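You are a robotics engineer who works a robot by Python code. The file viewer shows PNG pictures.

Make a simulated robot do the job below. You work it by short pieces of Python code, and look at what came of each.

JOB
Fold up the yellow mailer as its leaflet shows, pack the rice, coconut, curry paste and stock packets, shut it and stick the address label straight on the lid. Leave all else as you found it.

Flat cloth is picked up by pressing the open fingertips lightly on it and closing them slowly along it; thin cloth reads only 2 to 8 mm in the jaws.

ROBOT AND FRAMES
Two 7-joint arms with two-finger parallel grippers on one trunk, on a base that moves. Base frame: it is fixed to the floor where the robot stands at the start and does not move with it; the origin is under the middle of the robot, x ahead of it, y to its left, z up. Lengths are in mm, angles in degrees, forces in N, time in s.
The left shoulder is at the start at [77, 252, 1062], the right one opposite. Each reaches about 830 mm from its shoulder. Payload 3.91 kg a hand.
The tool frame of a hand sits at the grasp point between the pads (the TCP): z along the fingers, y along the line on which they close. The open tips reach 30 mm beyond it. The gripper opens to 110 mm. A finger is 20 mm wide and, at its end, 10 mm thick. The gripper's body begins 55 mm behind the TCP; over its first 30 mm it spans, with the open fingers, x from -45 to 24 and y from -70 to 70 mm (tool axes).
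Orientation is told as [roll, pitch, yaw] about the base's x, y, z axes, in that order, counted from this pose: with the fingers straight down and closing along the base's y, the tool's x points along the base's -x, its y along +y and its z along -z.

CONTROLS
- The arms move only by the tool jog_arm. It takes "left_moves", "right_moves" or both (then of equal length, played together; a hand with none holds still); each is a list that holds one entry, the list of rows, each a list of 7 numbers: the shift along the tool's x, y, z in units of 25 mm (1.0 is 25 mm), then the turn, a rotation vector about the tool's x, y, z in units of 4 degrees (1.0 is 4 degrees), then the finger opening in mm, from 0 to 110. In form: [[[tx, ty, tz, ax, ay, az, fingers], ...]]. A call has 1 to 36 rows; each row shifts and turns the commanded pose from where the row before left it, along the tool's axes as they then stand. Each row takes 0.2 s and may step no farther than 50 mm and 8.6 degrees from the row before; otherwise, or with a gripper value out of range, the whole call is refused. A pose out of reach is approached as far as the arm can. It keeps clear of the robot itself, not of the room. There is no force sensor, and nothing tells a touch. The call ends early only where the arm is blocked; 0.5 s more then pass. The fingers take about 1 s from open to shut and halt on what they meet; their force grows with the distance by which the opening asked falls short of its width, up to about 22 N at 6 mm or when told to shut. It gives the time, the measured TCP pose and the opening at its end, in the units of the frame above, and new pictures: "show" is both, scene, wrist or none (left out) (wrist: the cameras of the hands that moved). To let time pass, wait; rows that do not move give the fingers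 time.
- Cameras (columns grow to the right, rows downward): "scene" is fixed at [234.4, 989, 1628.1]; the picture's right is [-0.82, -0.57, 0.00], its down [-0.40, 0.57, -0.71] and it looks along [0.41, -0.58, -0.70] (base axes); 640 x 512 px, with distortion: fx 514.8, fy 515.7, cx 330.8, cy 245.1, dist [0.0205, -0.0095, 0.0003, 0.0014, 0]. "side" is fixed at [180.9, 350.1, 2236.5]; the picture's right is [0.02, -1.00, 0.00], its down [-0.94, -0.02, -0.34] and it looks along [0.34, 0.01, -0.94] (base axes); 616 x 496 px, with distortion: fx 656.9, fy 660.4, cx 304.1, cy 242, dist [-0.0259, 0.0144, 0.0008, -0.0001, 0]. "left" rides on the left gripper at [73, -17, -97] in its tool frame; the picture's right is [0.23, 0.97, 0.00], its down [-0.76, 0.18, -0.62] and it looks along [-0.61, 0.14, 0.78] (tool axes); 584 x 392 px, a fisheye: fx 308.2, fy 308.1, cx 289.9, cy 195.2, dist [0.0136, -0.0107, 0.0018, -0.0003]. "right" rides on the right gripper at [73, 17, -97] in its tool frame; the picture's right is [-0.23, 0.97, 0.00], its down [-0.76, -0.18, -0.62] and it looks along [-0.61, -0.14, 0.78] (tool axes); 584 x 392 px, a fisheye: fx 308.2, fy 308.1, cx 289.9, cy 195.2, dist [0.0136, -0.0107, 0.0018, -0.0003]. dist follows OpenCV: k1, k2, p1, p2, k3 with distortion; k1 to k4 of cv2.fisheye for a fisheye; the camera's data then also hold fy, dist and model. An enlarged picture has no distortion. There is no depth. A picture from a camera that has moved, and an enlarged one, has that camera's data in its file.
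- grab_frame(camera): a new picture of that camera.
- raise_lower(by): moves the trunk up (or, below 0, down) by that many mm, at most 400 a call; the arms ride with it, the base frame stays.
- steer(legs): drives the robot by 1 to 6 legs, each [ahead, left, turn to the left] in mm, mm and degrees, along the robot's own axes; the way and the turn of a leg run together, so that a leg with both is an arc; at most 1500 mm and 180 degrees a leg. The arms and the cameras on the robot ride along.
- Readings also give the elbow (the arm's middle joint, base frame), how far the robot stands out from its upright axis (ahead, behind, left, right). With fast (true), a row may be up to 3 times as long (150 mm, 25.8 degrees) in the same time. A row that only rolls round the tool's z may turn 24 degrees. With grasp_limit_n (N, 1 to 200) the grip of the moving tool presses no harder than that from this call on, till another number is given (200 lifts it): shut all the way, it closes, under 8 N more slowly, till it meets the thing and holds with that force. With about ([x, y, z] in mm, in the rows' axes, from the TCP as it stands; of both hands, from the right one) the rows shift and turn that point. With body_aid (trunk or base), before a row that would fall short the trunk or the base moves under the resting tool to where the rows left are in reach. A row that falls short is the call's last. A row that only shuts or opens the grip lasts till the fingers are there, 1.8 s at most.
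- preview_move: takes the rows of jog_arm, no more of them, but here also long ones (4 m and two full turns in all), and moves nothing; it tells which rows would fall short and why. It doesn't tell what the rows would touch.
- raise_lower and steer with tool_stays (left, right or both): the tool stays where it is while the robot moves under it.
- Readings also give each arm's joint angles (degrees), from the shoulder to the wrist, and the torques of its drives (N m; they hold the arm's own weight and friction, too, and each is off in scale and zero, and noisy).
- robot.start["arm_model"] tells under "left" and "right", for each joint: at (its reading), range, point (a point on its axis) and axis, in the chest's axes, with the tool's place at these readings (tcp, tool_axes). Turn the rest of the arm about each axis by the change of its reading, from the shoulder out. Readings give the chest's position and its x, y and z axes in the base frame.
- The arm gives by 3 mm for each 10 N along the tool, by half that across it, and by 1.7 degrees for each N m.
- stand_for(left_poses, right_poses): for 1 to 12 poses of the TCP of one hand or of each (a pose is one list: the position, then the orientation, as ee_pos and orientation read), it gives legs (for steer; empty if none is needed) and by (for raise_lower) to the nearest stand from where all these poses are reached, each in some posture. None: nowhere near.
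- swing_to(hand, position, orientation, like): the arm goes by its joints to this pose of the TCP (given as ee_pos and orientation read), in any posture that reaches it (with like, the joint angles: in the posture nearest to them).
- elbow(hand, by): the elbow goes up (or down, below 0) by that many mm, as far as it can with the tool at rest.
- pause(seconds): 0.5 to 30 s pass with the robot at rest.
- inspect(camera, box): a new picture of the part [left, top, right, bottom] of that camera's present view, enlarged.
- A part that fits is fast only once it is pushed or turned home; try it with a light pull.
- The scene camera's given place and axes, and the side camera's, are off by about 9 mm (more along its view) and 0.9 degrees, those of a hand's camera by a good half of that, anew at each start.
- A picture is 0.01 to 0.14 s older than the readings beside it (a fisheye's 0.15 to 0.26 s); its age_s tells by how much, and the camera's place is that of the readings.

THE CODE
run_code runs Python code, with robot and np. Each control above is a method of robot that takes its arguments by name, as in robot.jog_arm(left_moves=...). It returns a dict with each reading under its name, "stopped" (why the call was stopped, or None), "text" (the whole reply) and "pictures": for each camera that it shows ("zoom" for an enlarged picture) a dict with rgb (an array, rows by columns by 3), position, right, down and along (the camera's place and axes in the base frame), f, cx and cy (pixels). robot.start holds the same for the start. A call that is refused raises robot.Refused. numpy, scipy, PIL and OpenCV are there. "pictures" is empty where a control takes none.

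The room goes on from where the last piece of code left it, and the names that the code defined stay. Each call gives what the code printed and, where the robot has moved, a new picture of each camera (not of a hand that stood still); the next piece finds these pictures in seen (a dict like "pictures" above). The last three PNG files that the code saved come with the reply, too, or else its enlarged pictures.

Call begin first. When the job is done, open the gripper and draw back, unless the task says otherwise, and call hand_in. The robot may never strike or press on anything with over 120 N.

Request:
begin()

```text
The code runs in /workdir/runs/start0.
clock: 0.0
left_ee_pos: [308.9, 372.1, 1106.3]
left_orientation: [0.1, 0.0, 0.0]
left_gripper_width: 110.2
left_joint angles: [46.5, 115.8, 19.7, 124.8, 131.2, -101.0, 40.2]
left_joint torques: [2.36, 10.52, 6.8, -5.3, -0.15, 0.09, -0.09]
left_elbow: [63.8, 545.8, 1216.7]
right_ee_pos: [498.3, 4.0, 1133.4]
right_orientation: [-0.1, -0.1, 0.1]
right_gripper_width: 110.1
right_joint angles: [144.3, 5.0, -74.2, 70.4, -73.8, 113.1, -108.2]
right_joint torques: [15.75, 2.09, 10.7, -1.5, -0.27, -0.09, 0.03]
right_elbow: [385.9, -252.6, 1196.1]
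trunk travel left (down, up): [-325.0, 189.0]
robot x, y, heading: [-1.6, 1.3, -0.1]
stands out: [545.0, 311.0, 628.0, 326.0]
chest position: [59.9, 0.1, 1072.1]
chest axes: [[0.8457, 0.0, -0.5337], [0.0, 1.0, 0.0], [0.5337, 0.0, 0.8457]]
at 0 s; pictures: scene, right, left, side
```

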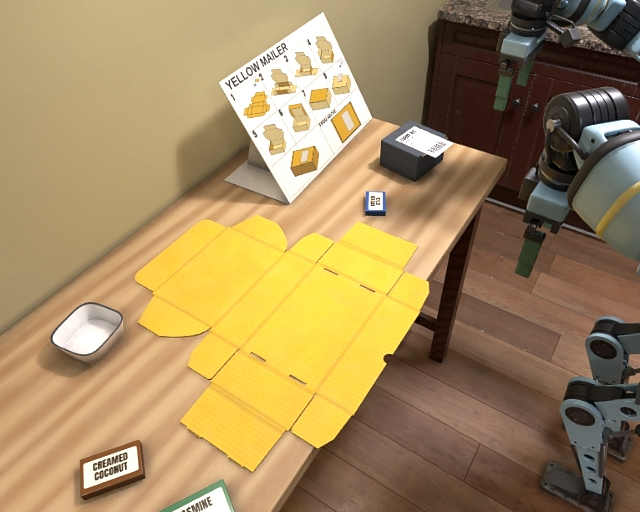

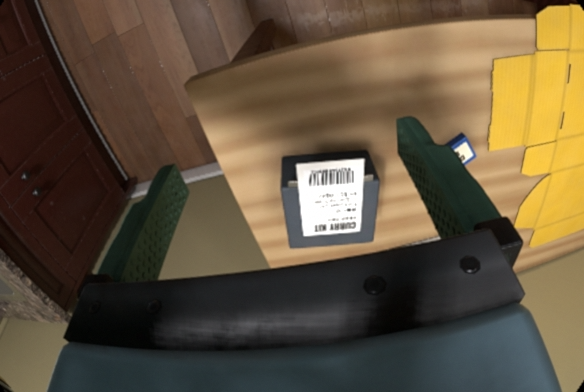

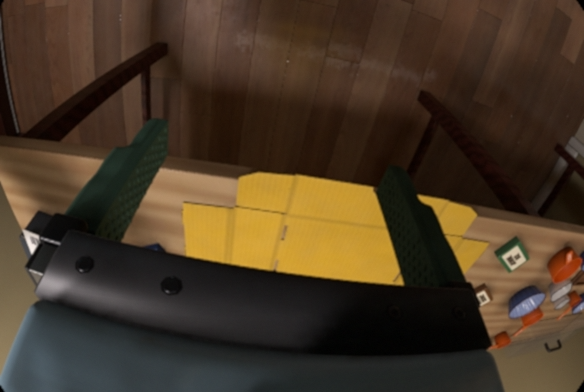

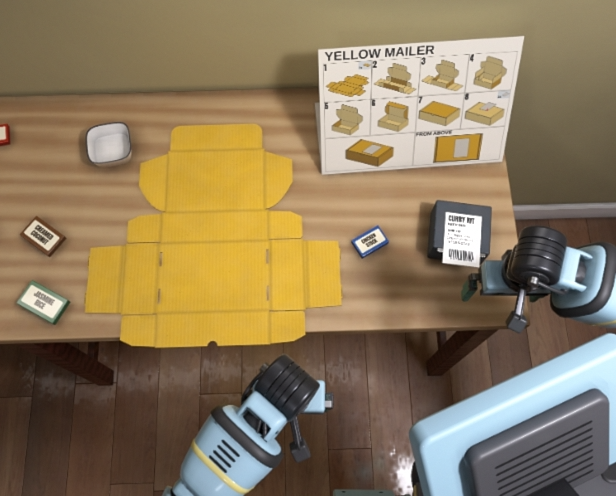

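```python
import pickle, json
print(robot.start.keys())
print({k:v for k,v in robot.start.items() if k not in('pictures','text')})
r=robot.inspect(camera='side',box=[310,30,530,180])
print(r['text'])
print({k:(v if k!='rgb' else v.shape) for k,v in r['pictures']['zoom'].items()})
r2=robot.inspect(camera='scene',box=[210,5,385,205])
r3=robot.inspect(camera='side',box=[70,110,360,360])
```

```text
dict_keys(['stopped', 'text', 'clock', 'left_ee_pos', 'left_orientation', 'left_gripper_width', 'left_joint angles', 'left_joint torques', 'left_elbow', 'right_ee_pos', 'right_orientation', 'right_gripper_width', 'right_joint angles', 'right_joint torques', 'right_elbow', 'trunk travel left (down, up)', 'robot x, y, heading', 'stands out', 'chest position', 'chest axes', 'pictures', 'arm_model'])
{'stopped': None, 'clock': 0.0, 'left_ee_pos': [308.9, 372.1, 1106.3], 'left_orientation': [0.1, 0.0, 0.0], 'left_gripper_width': 110.2, 'left_joint angles': [46.5, 115.8, 19.7, 124.8, 131.2, -101.0, 40.2], 'left_joint torques': [2.36, 10.52, 6.8, -5.3, -0.15, 0.09, -0.09], 'left_elbow': [63.8, 545.8, 1216.7], 'right_ee_pos': [498.3, 4.0, 1133.4], 'right_orientation': [-0.1, -0.1, 0.1], 'right_gripper_width': 110.1, 'right_joint angles': [144.3, 5.0, -74.2, 70.4, -73.8, 113.1, -108.2], 'right_joint torques': [15.75, 2.09, 10.7, -1.5, -0.27, -0.09, 0.03], 'right_elbow': [385.9, -252.6, 1196.1], 'trunk travel left (down, up)': [-325.0, 189.0], 'robot x, y, heading': [-1.6, 1.3, -0.1], 'stands out': [545.0, 311.0, 628.0, 326.0], 'chest position': [59.9, 0.1, 1072.1], 'chest axes': [[0.8457, 0.0, -0.5337], [0.0, 1.0, 0.0], [0.5337, 0.0, 0.8457]], 'arm_model': {'left': {'at': [46.48, 115.79, 19.67, 124.8, 131.16, -100.99, 40.24], 'range': [[-66.0, 170.0], [-23.0, 147.0], [-147.0, 147.0], [2.0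, 144.0], [-164.0, 164.0], [-115.0, 115.0], [-172.0, 172.0]], 'point': [[20.0, 182.0, 0.0], [20.0, 252.0, 0.0], [-11.5, 341.9, 29.9], [-72.1, 547.3, 126.4], [-20.3, 504.6, 204.2], [90.8, 372.1, 321.5], [120.2, 372.1, 275.0]], 'axis': [[0.0, -1.0, 0.0], [0.6886, 0.0, 0.7252], [0.3155, -0.9004, -0.2996], [0.8466, 0.4097, -0.3397], [-0.532, 0.6341, -0.5612], [-0.5463, -0.7634, -0.3447], [-0.5337, 0.0, 0.8457]], 'slides': [False, False, False, False, False, False, False], 'tcp': [192.2, 372.1, 160.8], 'tool_axes': [[-0.8457, -0.0001, -0.5337], [-0.0001, 1.0, -0.0001], [0.5337, 0.0, -0.8457]]}, 'right': {'at': [144.26, 5.04, -74.23, 70.4, -73.84, 113.09, -108.23], 'range': [[-66.0, 170.0], [-23.0, 147.0], [-147.0, 147.0], [2.0, 144.0], [-164.0, 164.0], [-115.0, 115.0], [-172.0, 172.0]], 'point': [[20.0, -182.0, 0.0], [20.0, -252.0, 0.0], [78.1, -260.8, 80.7], [208.5, -252.5, 275.9], [230.0, -178.8, 344.2], [237.1, 3.7, 445.6], [266.5, 3.7, 399.1]], 'axis': [[0.0, -1.0, 0.0], [0.8117, 0.0, -0.5841], [0.5819, -0.0879, 0.8085], [-0.7951, -0.2707, 0.5428], [0.034, 0.8736, 0.4855], [-0.8029, 0.3131, -0.5072], [0.5341, 0.0002, -0.8454]], 'slides': [False, False, False, False, False, False, False], 'tcp': [338.6, 3.8, 285.0], 'tool_axes': [[-0.8454, 0.0003, -0.5341], [0.0002, 1.0, 0.0003], [0.5341, 0.0002, -0.8454]]}}}
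2.78 times; it has an f, cx and cy of its own
{'position': array([ 180.9,  350.1, 2236.5]), 'right': array([ 0.0192, -0.9998,  0.    ]), 'down': array([-0.9407, -0.018 , -0.3387]), 'along': array([ 0.3387,  0.0065, -0.9409]), 'f': 1828.4, 'cx': -16.5, 'cy': 631.3, 'age_s': 0.124, 'rgb': (500, 616, 3)}
at 0 s; pictures: 002_zoom.png, 003_zoom.png, 004_zoom.png
```

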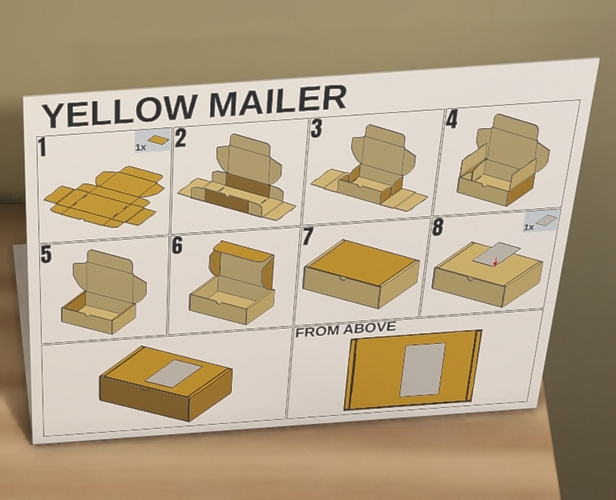

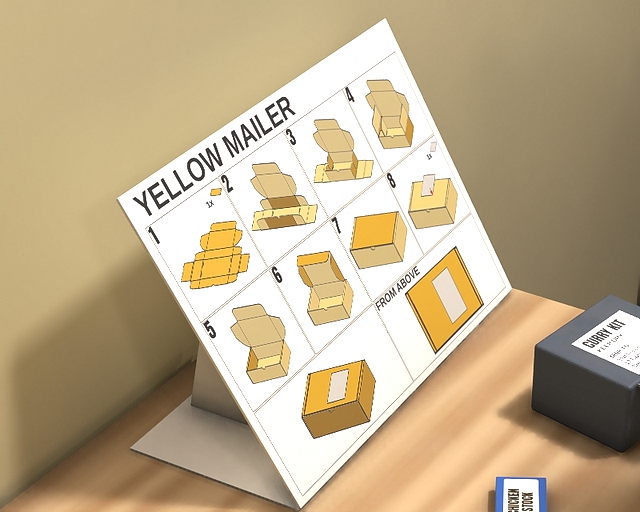

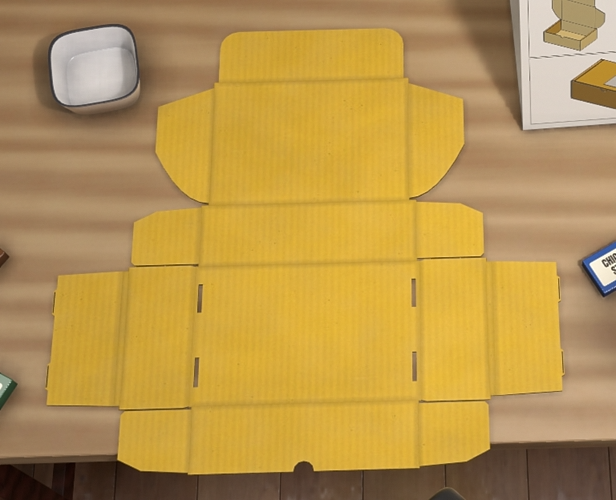

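```python
r=robot.inspect(camera='side',box=[318,52,420,135])
r=robot.inspect(camera='side',box=[415,48,520,130])
r=robot.inspect(camera='side',box=[395,115,505,175])
```

```text
at 0 s; pictures: 005_zoom.png, 006_zoom.png, 007_zoom.png
```

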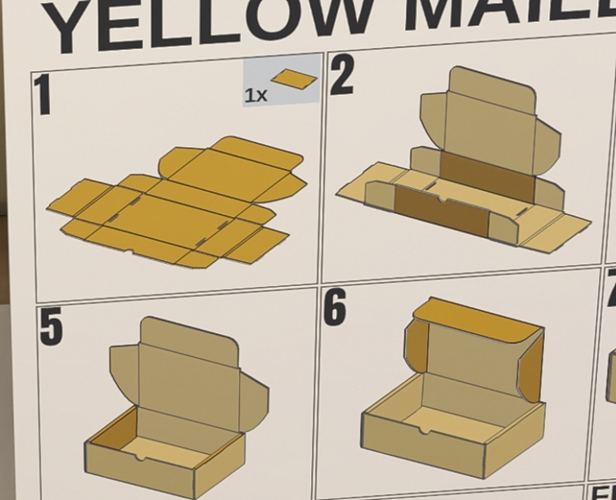

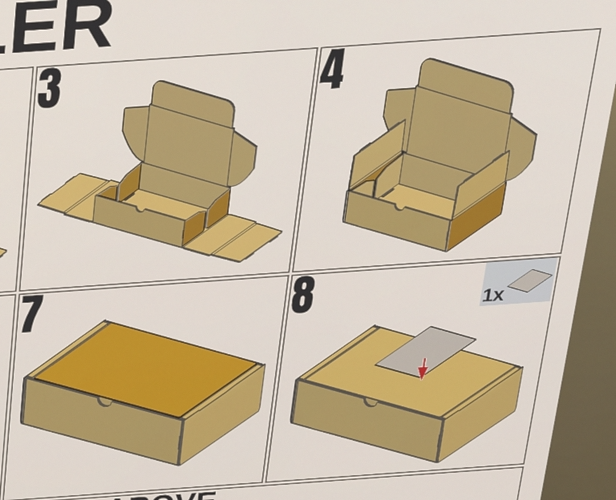

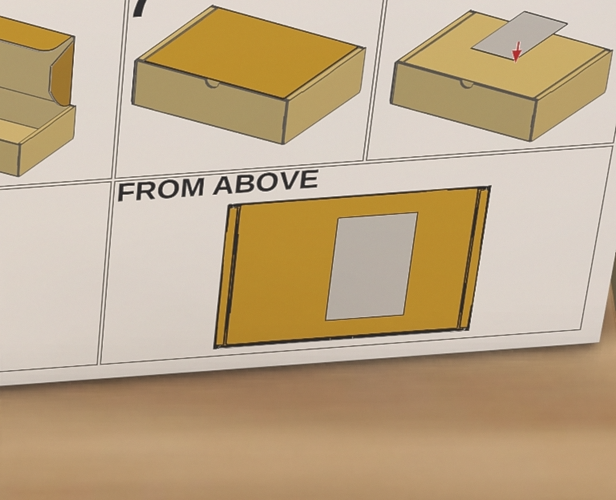

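```python
import cv2
from PIL import Image, ImageDraw
from scipy.spatial.transform import Rotation as Rot
np.set_printoptions(precision=1,suppress=True,linewidth=160)
for k,p in robot.start['pictures'].items(): print(k,{a:(b if a!='rgb' else b.shape) for a,b in p.items()})
def ray(p,uv):
    uv=np.array(uv,float).reshape(-1,1,2)
    K=np.array([[p['f'],0,p['cx']],[0,p.get('fy',p['f']),p['cy']],[0,0,1.]])
    d=p.get('dist')
    if d is None: n=cv2.undistortPoints(uv,K,None)
    elif len(d)==4: n=cv2.fisheye.undistortPoints(uv,K,np.array(d,float))
    else: n=cv2.undistortPoints(uv,K,np.array(d,float))
    n=n.reshape(-1,2)
    v=n[:,:1]*np.array(p['right'])+n[:,1:]*np.array(p['down'])+np.array(p['along'])
    return v/np.linalg.norm(v,axis=1,keepdims=True)
def onz(p,uv,z):
    v=ray(p,uv);o=np.array(p['position'])
    P=o+v*((z-o[2])/v[:,2:3])
    return P[0] if len(P)==1 else P
def proj(p,P):
    P=np.array(P,float).reshape(-1,3)-np.array(p['position'])
    C=np.stack([P@np.array(p['right']),P@np.array(p['down']),P@np.array(p['along'])],1)
    K=np.array([[p['f'],0,p['cx']],[0,p.get('fy',p['f']),p['cy']],[0,0,1.]])
    d=p.get('dist')
    if d is not None and len(d)==4:
        r=np.hypot(C[:,0],C[:,1]);th=np.arctan2(r,C[:,2])
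        td=th*(1+d[0]*th**2+d[1]*th**4+d[2]*th**6+d[3]*th**8)
        s=td/np.maximum(r,1e-9)
        return np.stack([K[0,0]*C[:,0]*s+K[0,2],K[1,1]*C[:,1]*s+K[1,2]],1)
    u,_=cv2.projectPoints(C.reshape(-1,1,3),np.zeros(3),np.zeros(3),K,None if d is None else np.array(d,float))
    return u.reshape(-1,2)
def tri(obs):
    A=np.zeros((3,3));b=np.zeros(3);L=[]
    for p,uv in obs:
        v=ray(p,uv)[0];o=np.array(p['position']);M=np.eye(3)-np.outer(v,v);A+=M;b+=M@o;L.append((M,o))
    X=np.linalg.solve(A,b)
    return X,[float(np.linalg.norm(M@(X-o))) for M,o in L]
S=robot.start['pictures']
pairs={'slotLfar':((161,257),(258,356)),'slotLnear':((160,295),(297,379)),'slotRfar':((268,256),(330,270)),'slotRnear':((268,292),(368,289)),'notch':((213,343),(387,357)),
'Lnear':((85,311),(253,472)),'Lfar':((90,249),(180,423)),'Rnear':((341,304),(418,246)),'Rfar':((339,241),(359,222))}
for k,(a,b) in pairs.items(): print(k,tri([(S['side'],a),(S['scene'],b)]))
z1=robot.inspect(camera='side',box=[410,185,520,280])
z2=robot.inspect(camera='side',box=[0,100,150,340])
z3=robot.inspect(camera='scene',box=[350,105,470,225])
```

```text
scene {'position': array([ 234.4,  989. , 1628.1]), 'right': array([-0.8, -0.6,  0. ]), 'down': array([-0.4,  0.6, -0.7]), 'along': array([ 0.4, -0.6, -0.7]), 'f': 514.8, 'cx': 330.8, 'cy': 245.1, 'fy': 515.7, 'dist': array([ 0., -0.,  0.,  0.,  0.]), 'model': 'radial', 'age_s': 0.123, 'rgb': (512, 640, 3)}
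right {'position': array([ 424.8,   20.9, 1230.3]), 'right': array([ 0.2,  1. , -0. ]), 'down': array([ 0.8, -0.2,  0.6]), 'along': array([ 0.6, -0.1, -0.8]), 'f': 308.2, 'cx': 289.9, 'cy': 195.2, 'fy': 308.1, 'dist': array([ 0., -0.,  0., -0.]), 'model': 'fisheye', 'age_s': 0.226, 'rgb': (392, 584, 3)}
left {'position': array([ 235.3,  354. , 1204.6]), 'right': array([-0.2,  1. , -0. ]), 'down': array([0.8, 0.2, 0.6]), 'along': array([ 0.6,  0.1, -0.8]), 'f': 308.2, 'cx': 289.9, 'cy': 195.2, 'fy': 308.1, 'dist': array([ 0., -0.,  0., -0.]), 'model': 'fisheye', 'age_s': 0.218, 'rgb': (392, 584, 3)}
side {'position': array([ 180.9,  350.1, 2236.5]), 'right': array([ 0., -1.,  0.]), 'down': array([-0.9, -0. , -0.3]), 'along': array([ 0.3,  0. , -0.9]), 'f': 656.9, 'cx': 304.1, 'cy': 242.0, 'fy': 660.4, 'dist': array([-0.,  0.,  0., -0.,  0.]), 'model': 'radial', 'age_s': 0.124, 'rgb': (496, 616, 3)}
slotLfar (array([616.2, 664.4, 897.1]), [6.722713201976962, 6.72271320197744])
slotLnear (array([535.1, 660.2, 895.2]), [4.482404675422248, 4.482404675422147])
slotRfar (array([626.5, 435.6, 895.7]), [3.5742535526650694, 3.5742535526647243])
slotRnear (array([544.6, 432.5, 893.5]), [6.352496835908907, 6.352496835908837])
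notch (array([436.5, 542.1, 896. ]), [3.68839116991102, 3.688391169910913])
Lnear (array([495.6, 812.7, 899.8]), [5.345294928566852, 5.345294928566911])
Lfar (array([633.5, 820.4, 896.7]), [4.834479021205724, 4.834479021206062])
Rnear (array([521.3, 278.5, 895.1]), [6.218605291177887, 6.218605291177823])
Rfar (array([661.7, 282.1, 891.3]), [6.952709421401774, 6.952709421401904])
at 0 s; pictures: 008_zoom.png, 009_zoom.png, 010_zoom.png
```

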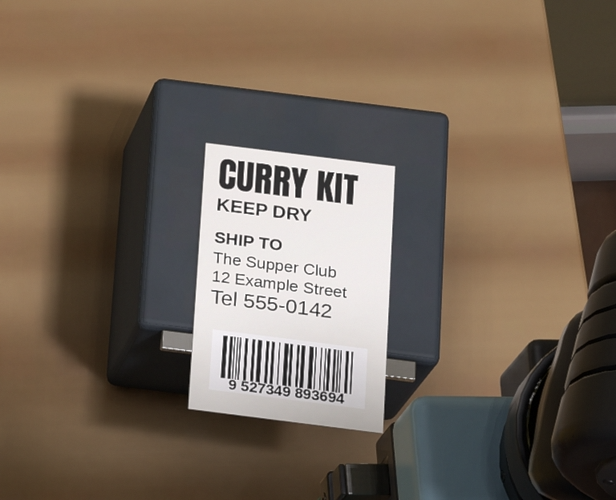

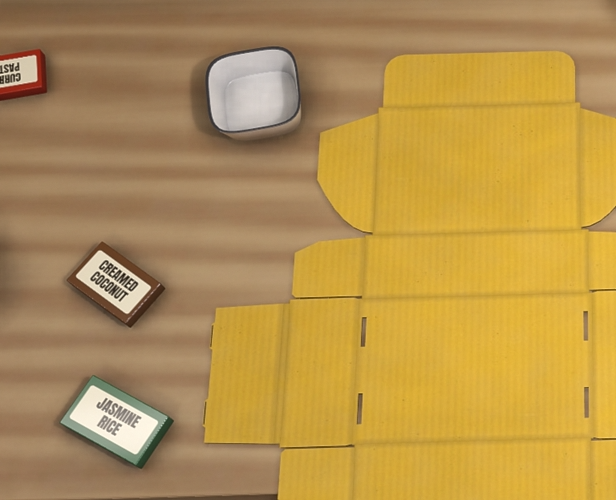

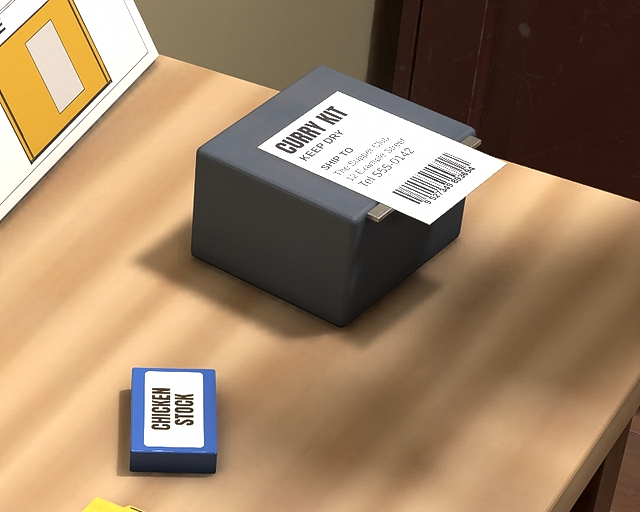

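```python
def zoom(cam,box):
    return robot.inspect(camera=cam,box=[int(b) for b in box])['pictures']['zoom']
def save(img,name): Image.fromarray(img).save(name)
Z0={}
for i,b in enumerate([[75,220,195,350],[240,200,360,350],[130,115,220,215],[215,115,305,215]]): Z0['side%d'%i]=zoom('side',b)
for i,b in enumerate([[125,205,265,345],[215,205,335,300],[320,210,440,320],[170,330,330,480],[290,320,430,460]]): Z0['scene%d'%i]=zoom('scene',b)
save(Z0['scene0']['rgb'],'a.png');save(Z0['scene3']['rgb'],'b.png');save(Z0['scene2']['rgb'],'c.png')
```

```text
at 0 s; pictures: a.png, b.png, c.png
```

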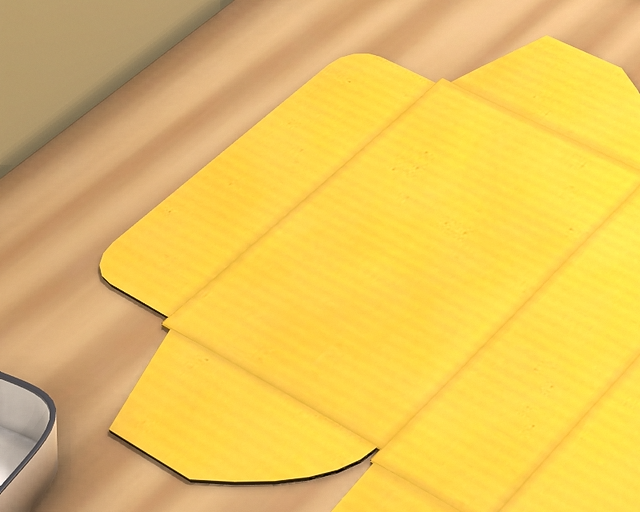

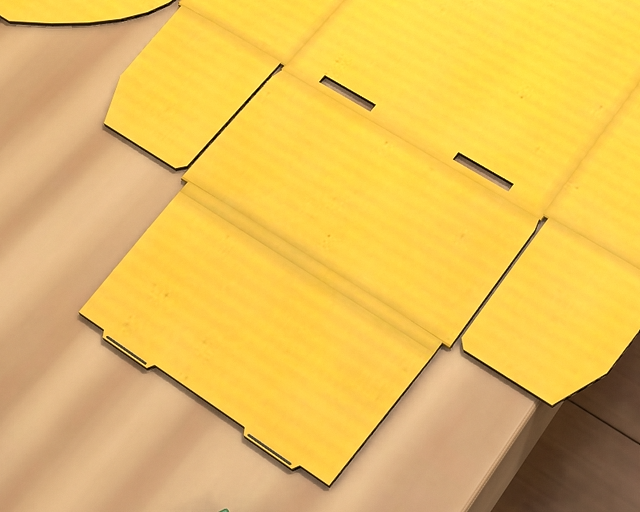

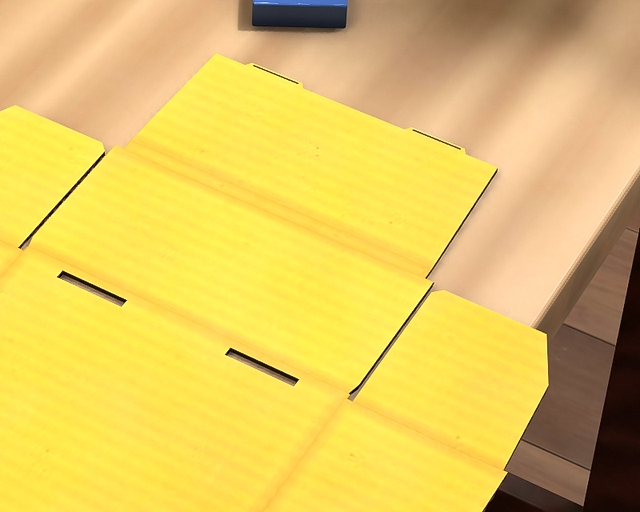

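```python
R0=np.diag([-1.,1,-1])
def RM(o): return Rot.from_euler('xyz',o,degrees=True).as_matrix()@R0
def EU(R): return Rot.from_matrix(R@R0).as_euler('xyz',degrees=True)
ST={'r':robot.start}
def upd(r):
    if 'left_ee_pos' in r: ST['r']=r
    return r
def pose(h):
    r=ST['r'];return np.array(r[h+'_ee_pos'],float),RM(r[h+'_orientation'])
def show(r=None,full=False):
    r=r or ST['r']
    print('t',r['clock'],'stopped',r['stopped'])
    for h in('left','right'):
        print(' ',h,r[h+'_ee_pos'],r[h+'_orientation'],'w',r[h+'_gripper_width'],'q',r[h+'_joint angles'],'elb',r[h+'_elbow'])
    if full: print('  base',r['robot x, y, heading'],'chest',r['chest position'],r['chest axes'][2],'trunk',r['trunk travel left (down, up)'],'out',r['stands out'])
r=upd(robot.raise_lower(by=120));show(full=True)
r=upd(robot.steer(legs=[[0,545,0]]));show(full=True);print(r['text'])
```

```text
t 2.0 stopped None
  left [309.9, 371.5, 1223.2] [0.0, 0.1, 0.0] w 110.2 q [30.8, 121.7, 17.6, 121.3, 131.2, -94.7, 35.4] elb [49.1, 531.0, 1369.0]
  right [499.6, 5.1, 1253.2] [-0.1, 0.2, 0.0] w 110.1 q [131.2, 2.2, -72.1, 62.8, -79.6, 115.1, -113.8] elb [359.2, -236.1, 1308.8]
  base [-1.5, 1.3, -0.1] chest [30.5, -0.1, 1193.7] [0.3658, 0.0001, 0.9307] trunk [-445.0, 69.0] out [549.0, 280.0, 612.0, 316.0]
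t 7.4 stopped None
  left [310.7, 913.3, 1226.9] [0.1, 0.0, -0.3] w 110.2 q [31.0, 121.7, 17.6, 121.3, 131.3, -94.8, 35.4] elb [51.1, 1073.3, 1370.4]
  right [500.0, 544.9, 1252.8] [0.0, 0.0, -0.3] w 110.1 q [131.2, 2.3, -72.1, 63.0, -79.6, 115.1, -113.6] elb [360.0, 305.5, 1305.2]
  base [1.2, 544.2, -0.1] chest [31.5, 541.3, 1193.1] [0.3652, -0.0017, 0.9309] trunk [-445.0, 70.0] out [547.0, 280.0, 611.0, 317.0]
clock: 7.4
left_ee_pos: [310.7, 913.3, 1226.9]
left_orientation: [0.1, 0.0, -0.3]
left_gripper_width: 110.2
left_joint angles: [31.0, 121.7, 17.6, 121.3, 131.3, -94.8, 35.4]
left_joint torques: [3.1, 10.65, 7.09, -5.35, -0.2, 0.12, -0.05]
left_elbow: [51.1, 1073.3, 1370.4]
right_ee_pos: [500.0, 544.9, 1252.8]
right_orientation: [0.0, 0.0, -0.3]
right_gripper_width: 110.1
right_joint angles: [131.2, 2.3, -72.1, 63.0, -79.6, 115.1, -113.6]
right_joint torques: [16.29, 2.33, 10.43, -0.64, -0.26, -0.16, 0.02]
right_elbow: [360.0, 305.5, 1305.2]
trunk travel left (down, up): [-445.0, 70.0]
robot x, y, heading: [1.2, 544.2, -0.1]
stands out: [547.0, 280.0, 611.0, 317.0]
chest position: [31.5, 541.3, 1193.1]
chest axes: [[0.9309, -0.0027, -0.3652], [0.0031, 1.0, 0.0006], [0.3652, -0.0017, 0.9309]]
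at 7 s; pictures: scene, right, left, side
```

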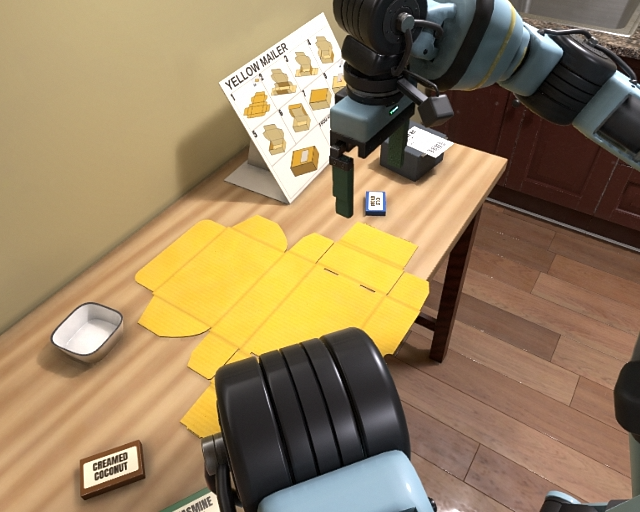

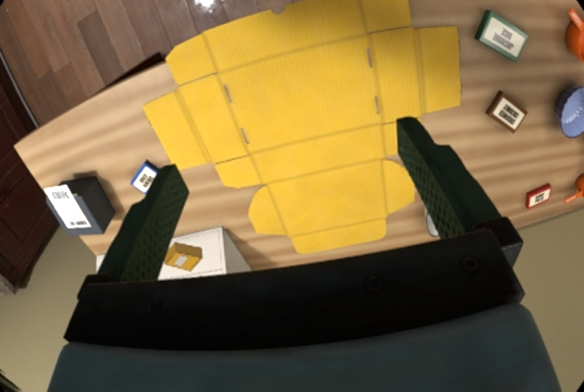

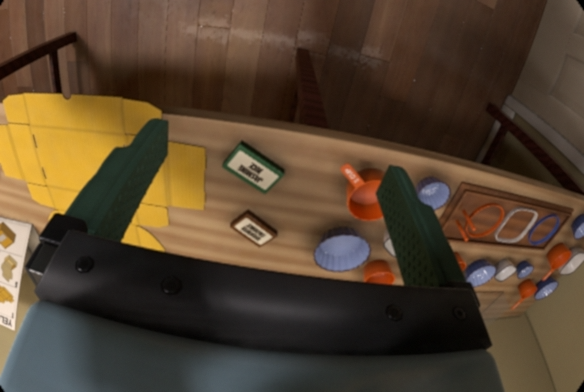

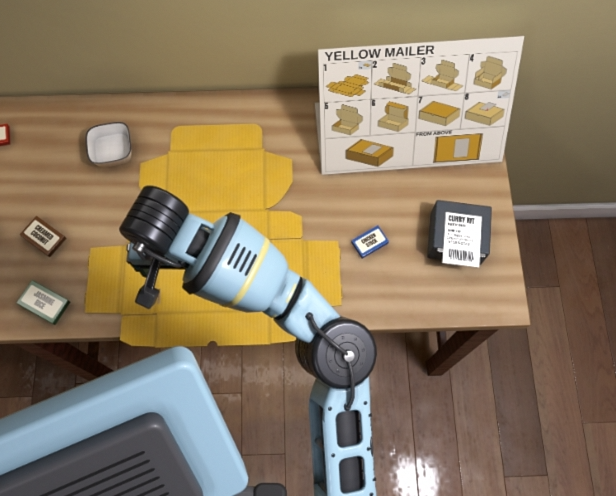

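```python
from scipy.spatial.transform import Slerp
from scipy.optimize import least_squares
AM=robot.start['arm_model']
def chest(r=None):
    r=r or ST['r'];return np.array(r['chest position'],float),np.array(r['chest axes'],float).T
def fk(h,q,ch=None,pts=False):
    m=AM[h];c,C=ch or chest()
    R=np.eye(3);t=np.zeros(3);P=[]
    for i in range(7):
        a=np.array(m['axis'][i]);a=a/np.linalg.norm(a);p=np.array(m['point'][i])
        P.append(c+C@(R@p+t))
        Ri=Rot.from_rotvec(a*np.radians(q[i]-m['at'][i])).as_matrix()
        t=t+R@(p-Ri@p);R=R@Ri
    out=(c+C@(R@np.array(m['tcp'])+t),C@R@np.array(m['tool_axes']).T)
    return out+(np.array(P),) if pts else out
def rerr(A,B): return Rot.from_matrix(A@B.T).as_rotvec()
def ik(h,p,R,q0,ch=None,w=0.02,margin=3):
    rg=np.array(AM[h]['range']);lo=rg[:,0]+margin;hi=rg[:,1]-margin
    q0=np.clip(q0,lo+.01,hi-.01)
    def f(q):
        a,B=fk(h,q,ch);return np.r_[a-p,np.degrees(rerr(B,R))*3,w*(q-q0)]
    s=least_squares(f,q0,bounds=(lo,hi),max_nfev=60)
    return s.x,np.linalg.norm(s.fun[:6])
CMD={h:pose(h) for h in('left','right')};GW={'left':110.,'right':110.}
def sync(h=None):
    for k in([h] if h else ['left','right']): CMD[k]=pose(k)
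def asR(o): 
    o=np.array(o,float);return o if o.shape==(3,3) else RM(o)
def interp(p0,Ra,p1,Rb,n):
    rv=Rot.from_matrix(Ra.T@Rb).as_rotvec()
    return [(p0+(p1-p0)*k/n,Ra@Rot.from_rotvec(rv*k/n).as_matrix()) for k in range(1,n+1)]
def nsteps(p0,Ra,p1,Rb,v,w):
    return max(1,int(np.ceil(max(np.linalg.norm(p1-p0)/v,np.degrees(Rot.from_matrix(Ra.T@Rb).magnitude())/w)-1e-6)))
def plan(L=None,Rr=None,v=25,w=7):
    # waypoints: (pos, orient or None, width or None); both lists of equal length
    W={h:x for h,x in(('left',L),('right',Rr)) if x is not None}
    W={h:([x] if isinstance(x,tuple) else x) for h,x in W.items()}
    cur={h:(CMD[h][0],CMD[h][1],GW[h]) for h in W};out={h:[] for h in W}
    for i in range(len(next(iter(W.values())))):
        tg={}
        for h in W:
            x=tuple(W[h][i])+(None,None)
            tg[h]=(cur[h][0] if x[0] is None else np.array(x[0],float),cur[h][1] if x[1] is None else asR(x[1]),cur[h][2] if x[2] is None else float(x[2]))
        n=max(nsteps(cur[h][0],cur[h][1],tg[h][0],tg[h][1],v,w) for h in W)
        for h in W:
            for k,(p,R) in enumerate(interp(cur[h][0],cur[h][1],tg[h][0],tg[h][1],n)): out[h].append((p,R,cur[h][2]+(tg[h][2]-cur[h][2])*(k+1)/n))
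            cur[h]=tg[h]
    return out
def torows(start,seq):
    p0,Ra=start;rows=[]
    for p,R,g in seq:
        rows.append([float(x) for x in np.r_[Ra.T@(p-p0)/25,np.degrees(Rot.from_matrix(Ra.T@R).as_rotvec())/4,np.clip(g,0,110)]]);p0,Ra=p,R
    return rows
def run(out,quiet=False,**kw):
    n=len(next(iter(out.values())))
    for i in range(0,n,36):
        args={h+'_moves':[torows(CMD[h],out[h][i:i+36])] for h in out}
        r=upd(robot.jog_arm(**args,**kw))
        for h in out:
            p,R,g=out[h][i:i+36][-1];CMD[h]=(p,R);GW[h]=g
        if r['stopped']:
            print('STOPPED',r['stopped']);print(r['text'][:700])
            for h in out: sync(h)
            return False
    if not quiet:
        for h in out:
            p,R=pose(h);print(h,'at',p,EU(R),'w',r[h+'_gripper_width'],'err',p-CMD[h][0],np.degrees(rerr(R,CMD[h][1])),'q',np.round(r[h+'_joint angles']).astype(int))
    return True
def go(L=None,R=None,v=25,w=7,quiet=False,**kw): return run(plan(L,R,v,w),quiet,**kw)
def go1(h,W,**kw): return go(L=W,**kw) if h=='left' else go(R=W,**kw)
def prev(L=None,R=None,v=40,w=8):
    out=plan(L,R,v,w);r=robot.preview_move(**{h+'_moves':[torows(CMD[h],out[h][:36])] for h in out});print(len(next(iter(out.values()))),'rows:',r['text'])
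for h in('left','right'):
    a,B=fk(h,ST['r'][h+'_joint angles']);print(a-pose(h)[0],np.degrees(rerr(B,pose(h)[1])))
prev(L=([520,700,1080],[0,0,0]),R=([520,400,1080],[0,0,0]))
go(L=([520,720,1080],[0,0,0]),R=([520,380,1080],[0,0,0]))
show(full=True)
```

```text
[-0.7 -0.8 -0.8] [-0.1  0.1  0.1]
[-0.4 -1.6 -0.6] [-0.1  0.  -0.1]
9 rows: every row is in reach
left at [ 521.9  719.8 1079.3] [ 0.1  0.  -0.3] w 110.2 err [ 1.9 -0.2 -0.7] [ 0.1 -0.  -0.3] q [-45 147  68  93 110 -82  54]
right at [ 521.   379.1 1078.8] [ 0.   0.  -0.3] w 110.1 err [ 1.  -0.9 -1.2] [ 0.   0.  -0.3] q [ 123   33  -94   92  -79   92 -121]
t 11.2 stopped None
  left [521.9, 719.8, 1079.3] [0.1, 0.0, -0.3] w 110.2 q [-44.6, 146.8, 68.2, 93.2, 110.2, -81.6, 54.5] elb [320.7, 955.8, 1304.4]
  right [521.0, 379.1, 1078.8] [0.0, 0.0, -0.3] w 110.1 q [123.4, 33.4, -94.4, 92.3, -79.4, 92.2, -121.1] elb [335.5, 134.1, 1252.6]
  base [1.2, 544.5, -0.1] chest [29.5, 544.0, 1197.1] [0.3549, -0.0011, 0.9349] trunk [-445.0, 70.0] out [571.0, 280.0, 488.0, 479.0]
at 11 s; pictures: scene, right, left, side
```

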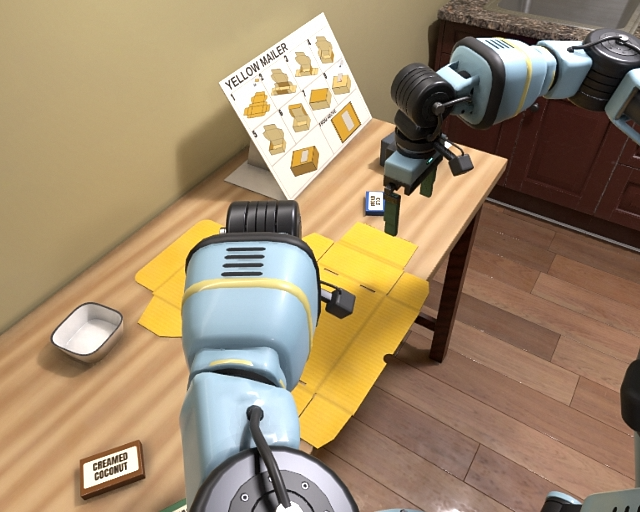

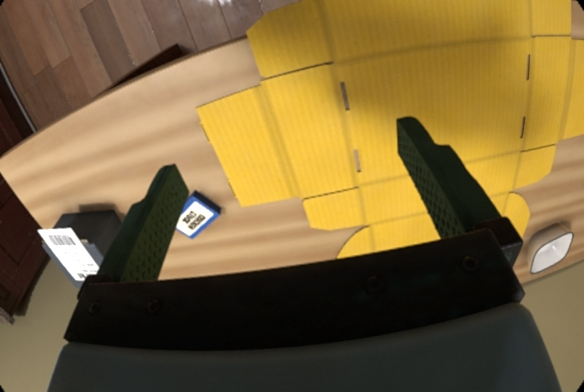

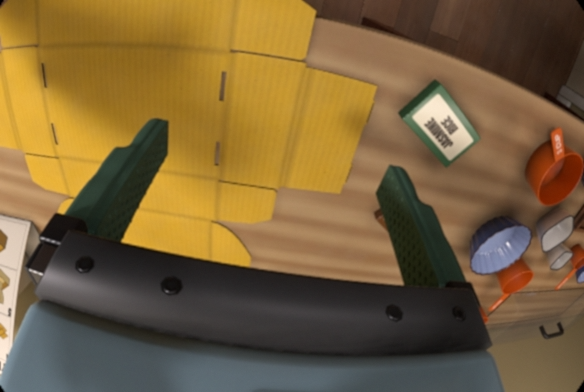

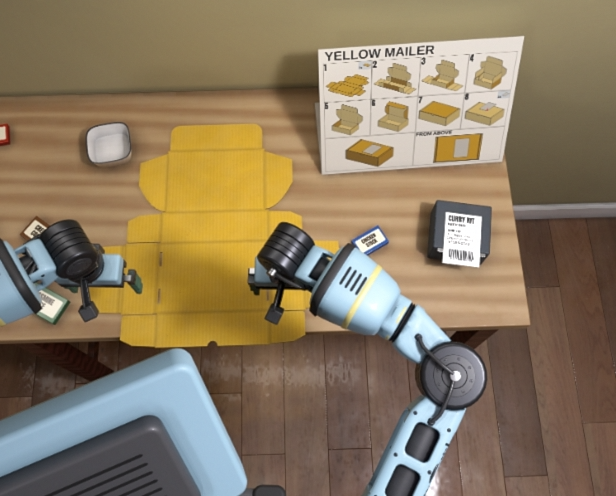

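```python
qr=np.array(ST['r']['right_joint angles'])
ql,e=ik('left',np.array([520,720,1150.]),RM([0,0,0]),qr*np.array([1,1,-1,1,-1,-1,-1]));print(ql,e)
def swing(h,p,o,like=None):
    kw={} if like is None else {'like':[float(x) for x in like]}
    o=np.array(o,float); o=EU(o) if o.shape==(3,3) else o
    r=upd(robot.swing_to(hand=h,position=[float(x) for x in p],orientation=[float(x) for x in o],**kw))
    CMD[h]=(np.array(p,float),RM(o))
    if r['stopped']: print('STOPPED',r['stopped']);sync(h)
    print(h,'swung',r[h+'_ee_pos'],r[h+'_orientation'],np.round(r[h+'_joint angles']))
go(L=([520,720,1150],[0,0,0]))
swing('left',[520,720,1150],[0,0,0],ql)
def grab(cam): return robot.grab_frame(camera=cam)['pictures'][cam]
CAL=[]
def calshot():
    robot.pause(seconds=0.6)
    for h in('left','right'): CAL.append((h,grab(h)))
calshot()
for L,R in [(([600,700,1060],[0,0,0]),([600,400,1060],[0,0,0])),
            (([540,720,1020],[0,-25,0]),([540,380,1020],[0,-25,0])),
            (([580,720,1040],[0,-15,-45]),([580,380,1040],[0,-15,45])),
            (([600,760,1000],[0,-20,-80]),([600,340,1000],[0,-20,80])),
            (([540,720,1120],[0,-35,-20]),([540,380,1120],[0,-35,20]))]:
    if not go(L=L,R=R): break
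    calshot()
save(np.vstack([np.hstack([CAL[i][1]['rgb'],CAL[i+1][1]['rgb']]) for i in range(4,len(CAL),2)]),'a.png')
```

```text
[164.9 -20.  144.  141.  -47.4 -66.7 169. ] 299.15491837745054
left at [ 521.8  720.5 1149.2] [ 0.1  0.  -0.3] w 110.2 err [ 1.8  0.5 -0.8] [ 0.1 -0.  -0.3] q [-45 147  80  89 110 -94  54]
left swung [519.5, 720.3, 1149.0] [0.2, 0.1, -0.2] [ 118.   33.  -75.   89.   96. -109.   58.]
left at [ 600.   701.5 1060.6] [ 0.1  0.1 -0.2] w 110.2 err [0.  1.5 0.6] [ 0.1  0.1 -0.2] q [113  23 -84  69  90 -98  46]
right at [ 600.2  398.3 1060.9] [ 0.   0.  -0.3] w 110.1 err [ 0.2 -1.7  0.9] [ 0.   0.  -0.3] q [ 120   21  -95   67  -82   91 -134]
left at [ 538.4  719.5 1021.1] [  0.  -25.1  -0.2] w 110.2 err [-1.6 -0.5  1.1] [-0.  -0.1 -0.2] q [110  42 -88 110  66 -82  70]
right at [ 538.2  379.8 1020.2] [ -0.2 -25.3   0.2] w 110.1 err [-1.8 -0.2  0.2] [-0.2 -0.3  0.1] q [ 120   39 -101  109 -110   75 -106]
left at [ 578.9  720.8 1040.4] [ -0.2 -15.1 -45. ] w 110.2 err [-1.1  0.8  0.4] [-0.2  0.1 -0.1] q [112  38 -86  89  89 -80   6]
right at [ 579.8  379.9 1040.1] [ -0.3 -15.   45.3] w 110.1 err [-0.2 -0.1  0.1] [-0.2 -0.2  0.2] q [ 119   36  -96   88  -85   74 -173]
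left at [ 583.9  727.6 1032.3] [ -0.1 -15.7 -50.9] w 110.2 err [-16.1 -32.4  32.3] [ 3.9  1.9 29.1] q [110  39 -85  88  90 -79  -2]
right at [ 579.6  380.1 1040.3] [ -0.3 -14.9  45.2] w 110.1 err [-20.4  40.1  40.3] [ -4.7   2.1 -34.9] q [ 119   36  -96   89  -85   74 -172]
left at [ 555.4  656.5 1152.5] [  4.2 -32.7   7.1] w 110.2 err [ 15.4 -63.5  32.5] [ 3.8  1.9 29.4] q [123  26 -86 101  70 -97  80]
right at [ 561.   454.7 1157. ] [ -5.5 -32.5 -12.1] w 110.1 err [21.  74.7 37. ] [ -4.8   2.2 -35.1] q [ 133   19  -98   94 -101   91  -94]
at 32 s; pictures: scene, right, left, side, a.png
```

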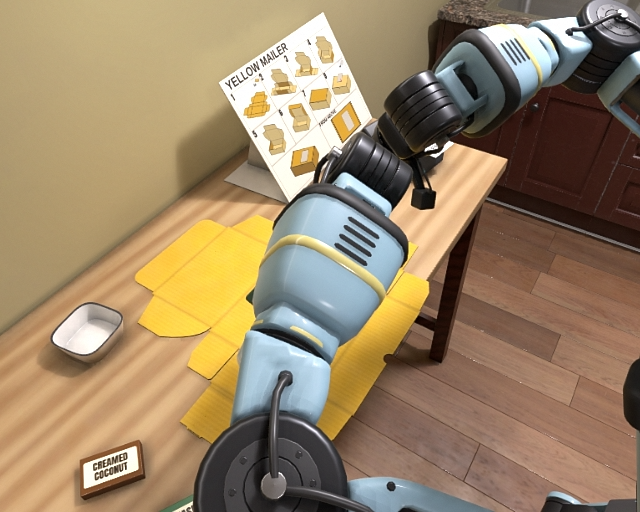

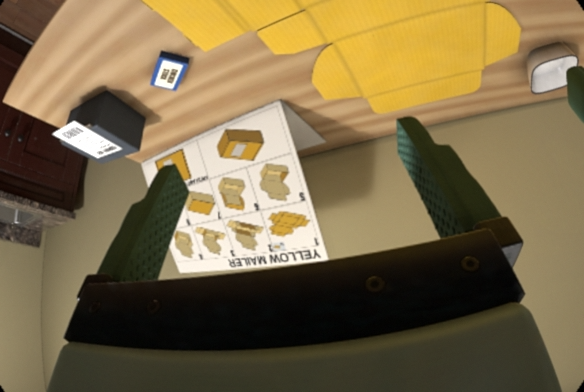

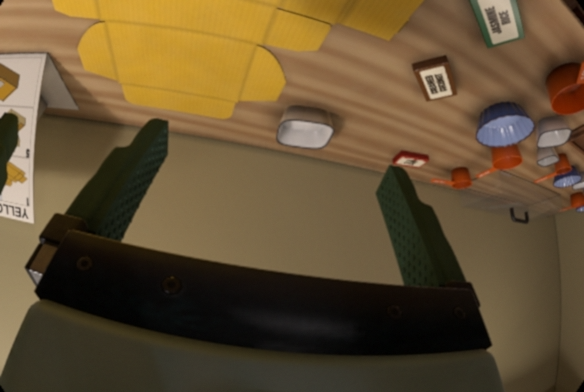

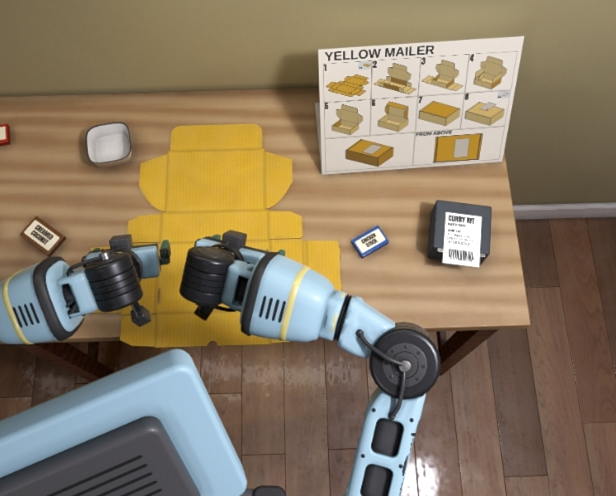

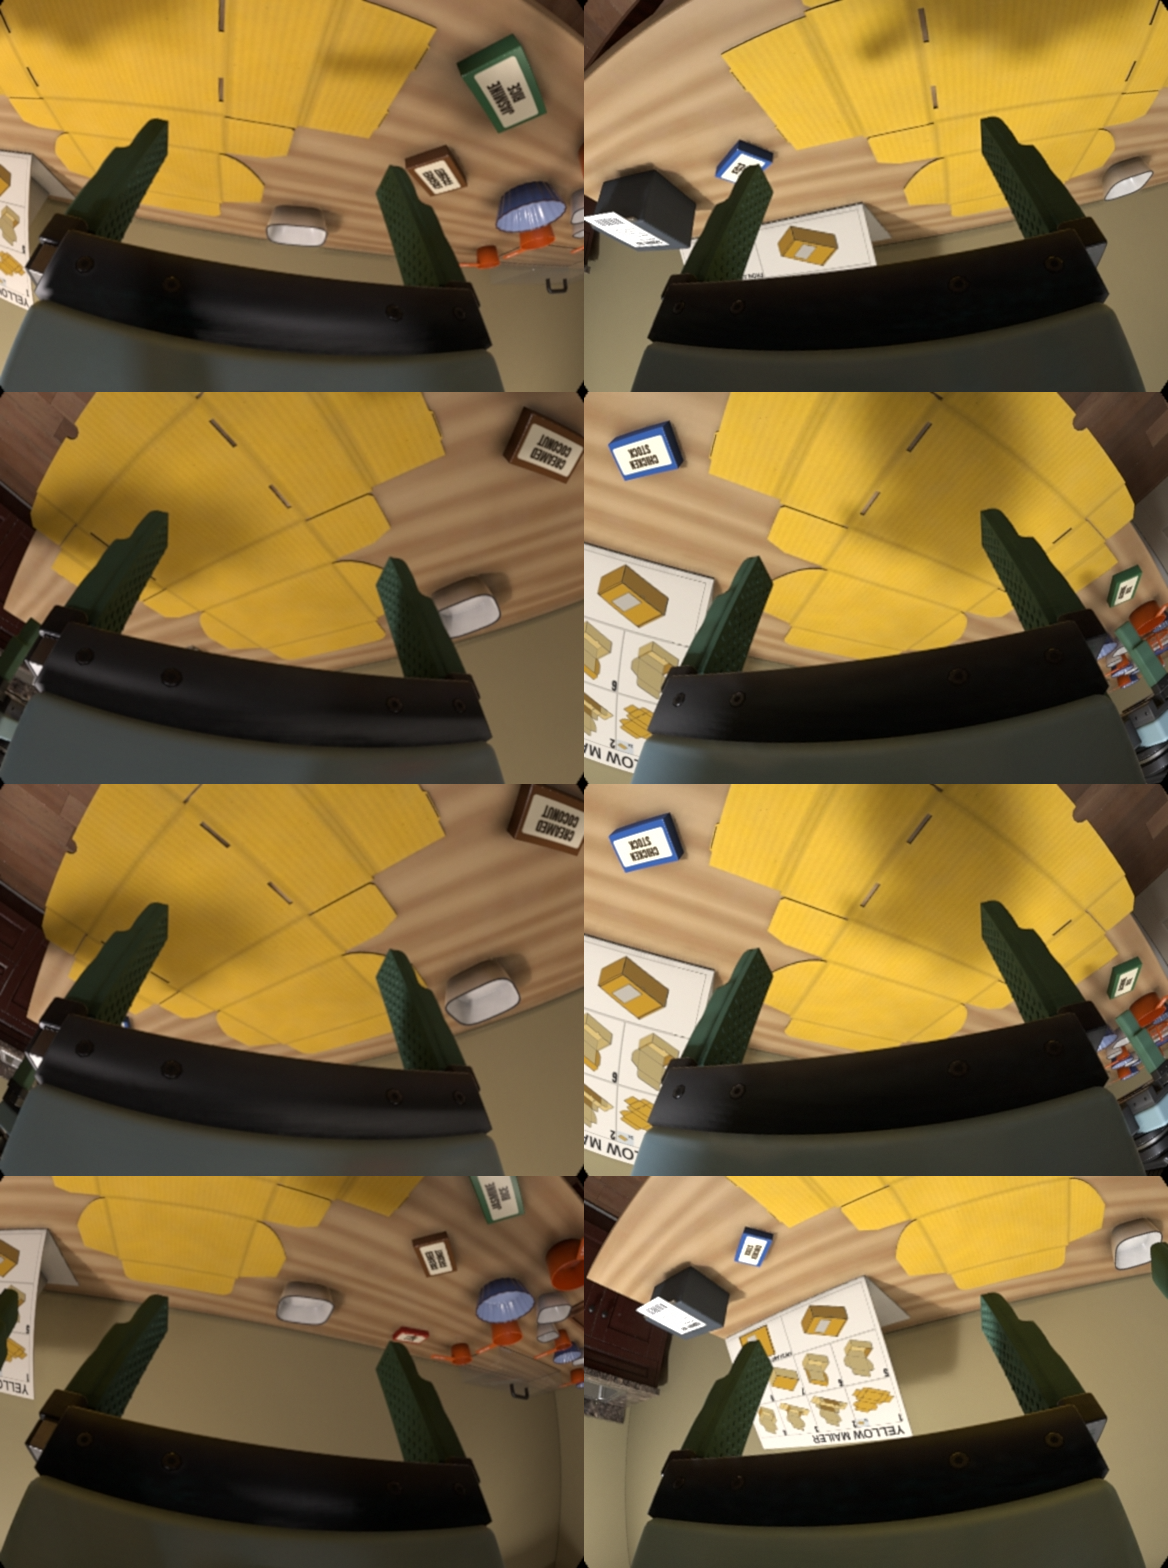

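```python
sync()
class Short(Exception): pass
def run(out,quiet=False,check=True,**kw):
    n=len(next(iter(out.values())))
    for i in range(0,n,36):
        args={h+'_moves':[torows(CMD[h],out[h][i:i+36])] for h in out}
        if check:
            t=robot.preview_move(**args)['text']
            if 'every row is in reach' not in t: raise Short('preview (chunk %d): '%i+t)
        r=upd(robot.jog_arm(**args,**kw))
        for h in out:
            p,R,g=out[h][i:i+36][-1];CMD[h]=(p,R);GW[h]=g
        head=r['text'].split('clock:')[0].strip()
        extra=[l for l in r['text'].split('\n') if l and not l.startswith(('clock','left_','right_','trunk','robot x','stands','chest'))]
        bad=any(np.linalg.norm(pose(h)[0]-CMD[h][0])>14 or np.degrees(np.linalg.norm(rerr(pose(h)[1],CMD[h][1])))>5 for h in out)
        if extra: print('NOTE',extra)
        if r['stopped'] or bad or any('short' in l for l in extra):
            for h in out: print(h,pose(h)[0],EU(pose(h)[1]),'wanted',CMD[h][0],EU(CMD[h][1]));sync(h)
            raise Short('stopped: %s'%r['stopped'])
    if not quiet:
        for h in out:
            p,R=pose(h);print(h,'at',p,EU(R),'w',r[h+'_gripper_width'],'err',p-CMD[h][0],np.degrees(rerr(R,CMD[h][1])),'q',np.round(r[h+'_joint angles']).astype(int))
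    return True
go(L=([560,740,1150],[0,0,0]),R=([560,360,1150],[0,0,0]))
q=np.array(ST['r']['left_joint angles']);swing('right',[560,350,1150],[0,0,0],q)
calshot()
for L,R in [(([600,740,1060],[0,0,-80]),([600,360,1060],[0,0,80])),
            (([620,720,1010],[0,10,0]),([620,380,1010],[0,10,0])),
            (([560,720,1150],[0,5,-30]),([560,380,1150],[0,5,30]))]:
    go(L=L,R=R);calshot()
save(np.vstack([np.hstack([CAL[i][1]['rgb'],CAL[i+1][1]['rgb']]) for i in range(12,len(CAL),2)]),'a.png')
```

```text
NOTE ["left joints allow a turn about the tool's z of: [220.0, -120.0]", "right joints allow a turn about the tool's z of: [320.0, -40.0]"]
left at [ 561.7  739.1 1148.3] [-0.1  0.  -0.3] w 110.2 err [ 1.7 -0.9 -1.7] [-0.1  0.  -0.3] q [ 124   31  -84   78   99 -104   48]
right at [ 560.2  358.8 1148.6] [0.5 0.1 0.3] w 110.1 err [ 0.2 -1.2 -1.4] [0.5 0.1 0.3] q [ 129   30  -92   77  -76  100 -132]
right swung [561.3, 349.1, 1148.2] [0.0, 0.2, 0.1] [ 125.   30.  -87.   77.  100. -103.   48.]
NOTE ["left joints allow a turn about the tool's z of: [130.0, -210.0]", "right joints allow a turn about the tool's z of: [210.0, -130.0]"]
left at [ 601.5  739.9 1058.2] [  0.   -0.1 -80.4] w 110.2 err [ 1.5 -0.1 -1.8] [-0.1 -0.  -0.4] q [116  28 -86  71  92 -97 -37]
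right at [ 600.3  359.6 1059.5] [-0.1 -0.3 80.2] w 110.1 err [ 0.3 -0.4 -0.5] [ 0.3 -0.2  0.2] q [118  26 -88  70  94 -96 -36]
NOTE ["left joints allow a turn about the tool's z of: [200.0, -140.0]", "right joints allow a turn about the tool's z of: [140.0, -200.0]"]
left at [ 620.6  719.3 1009.4] [ 0.2  9.9 -0.2] w 110.2 err [ 0.6 -0.7 -0.6] [ 0.2 -0.1 -0.2] q [ 111   16  -88   49   94 -100   33]
right at [ 621.5  379.  1008. ] [ 0.1 10.  -0.1] w 110.1 err [ 1.5 -1.  -2. ] [ 0.1 -0.  -0.1] q [113  14 -91  47  97 -99  34]
NOTE ["left joints allow a turn about the tool's z of: [190.0, -160.0]", "right joints allow a turn about the tool's z of: [160.0, -190.0]"]
left at [ 559.7  719.4 1147.1] [  0.1   4.8 -30.3] w 110.2 err [-0.3 -0.6 -2.9] [-0.  -0.2 -0.3] q [ 127   26  -90   73  103 -105   18]
right at [ 561.4  381.  1150.6] [-0.2  5.1 30.3] w 110.1 err [1.4 1.  0.6] [-0.2 -0.   0.3] q [ 127   24  -90   71  103 -106   19]
at 51 s; pictures: scene, right, left, side, a.png
```

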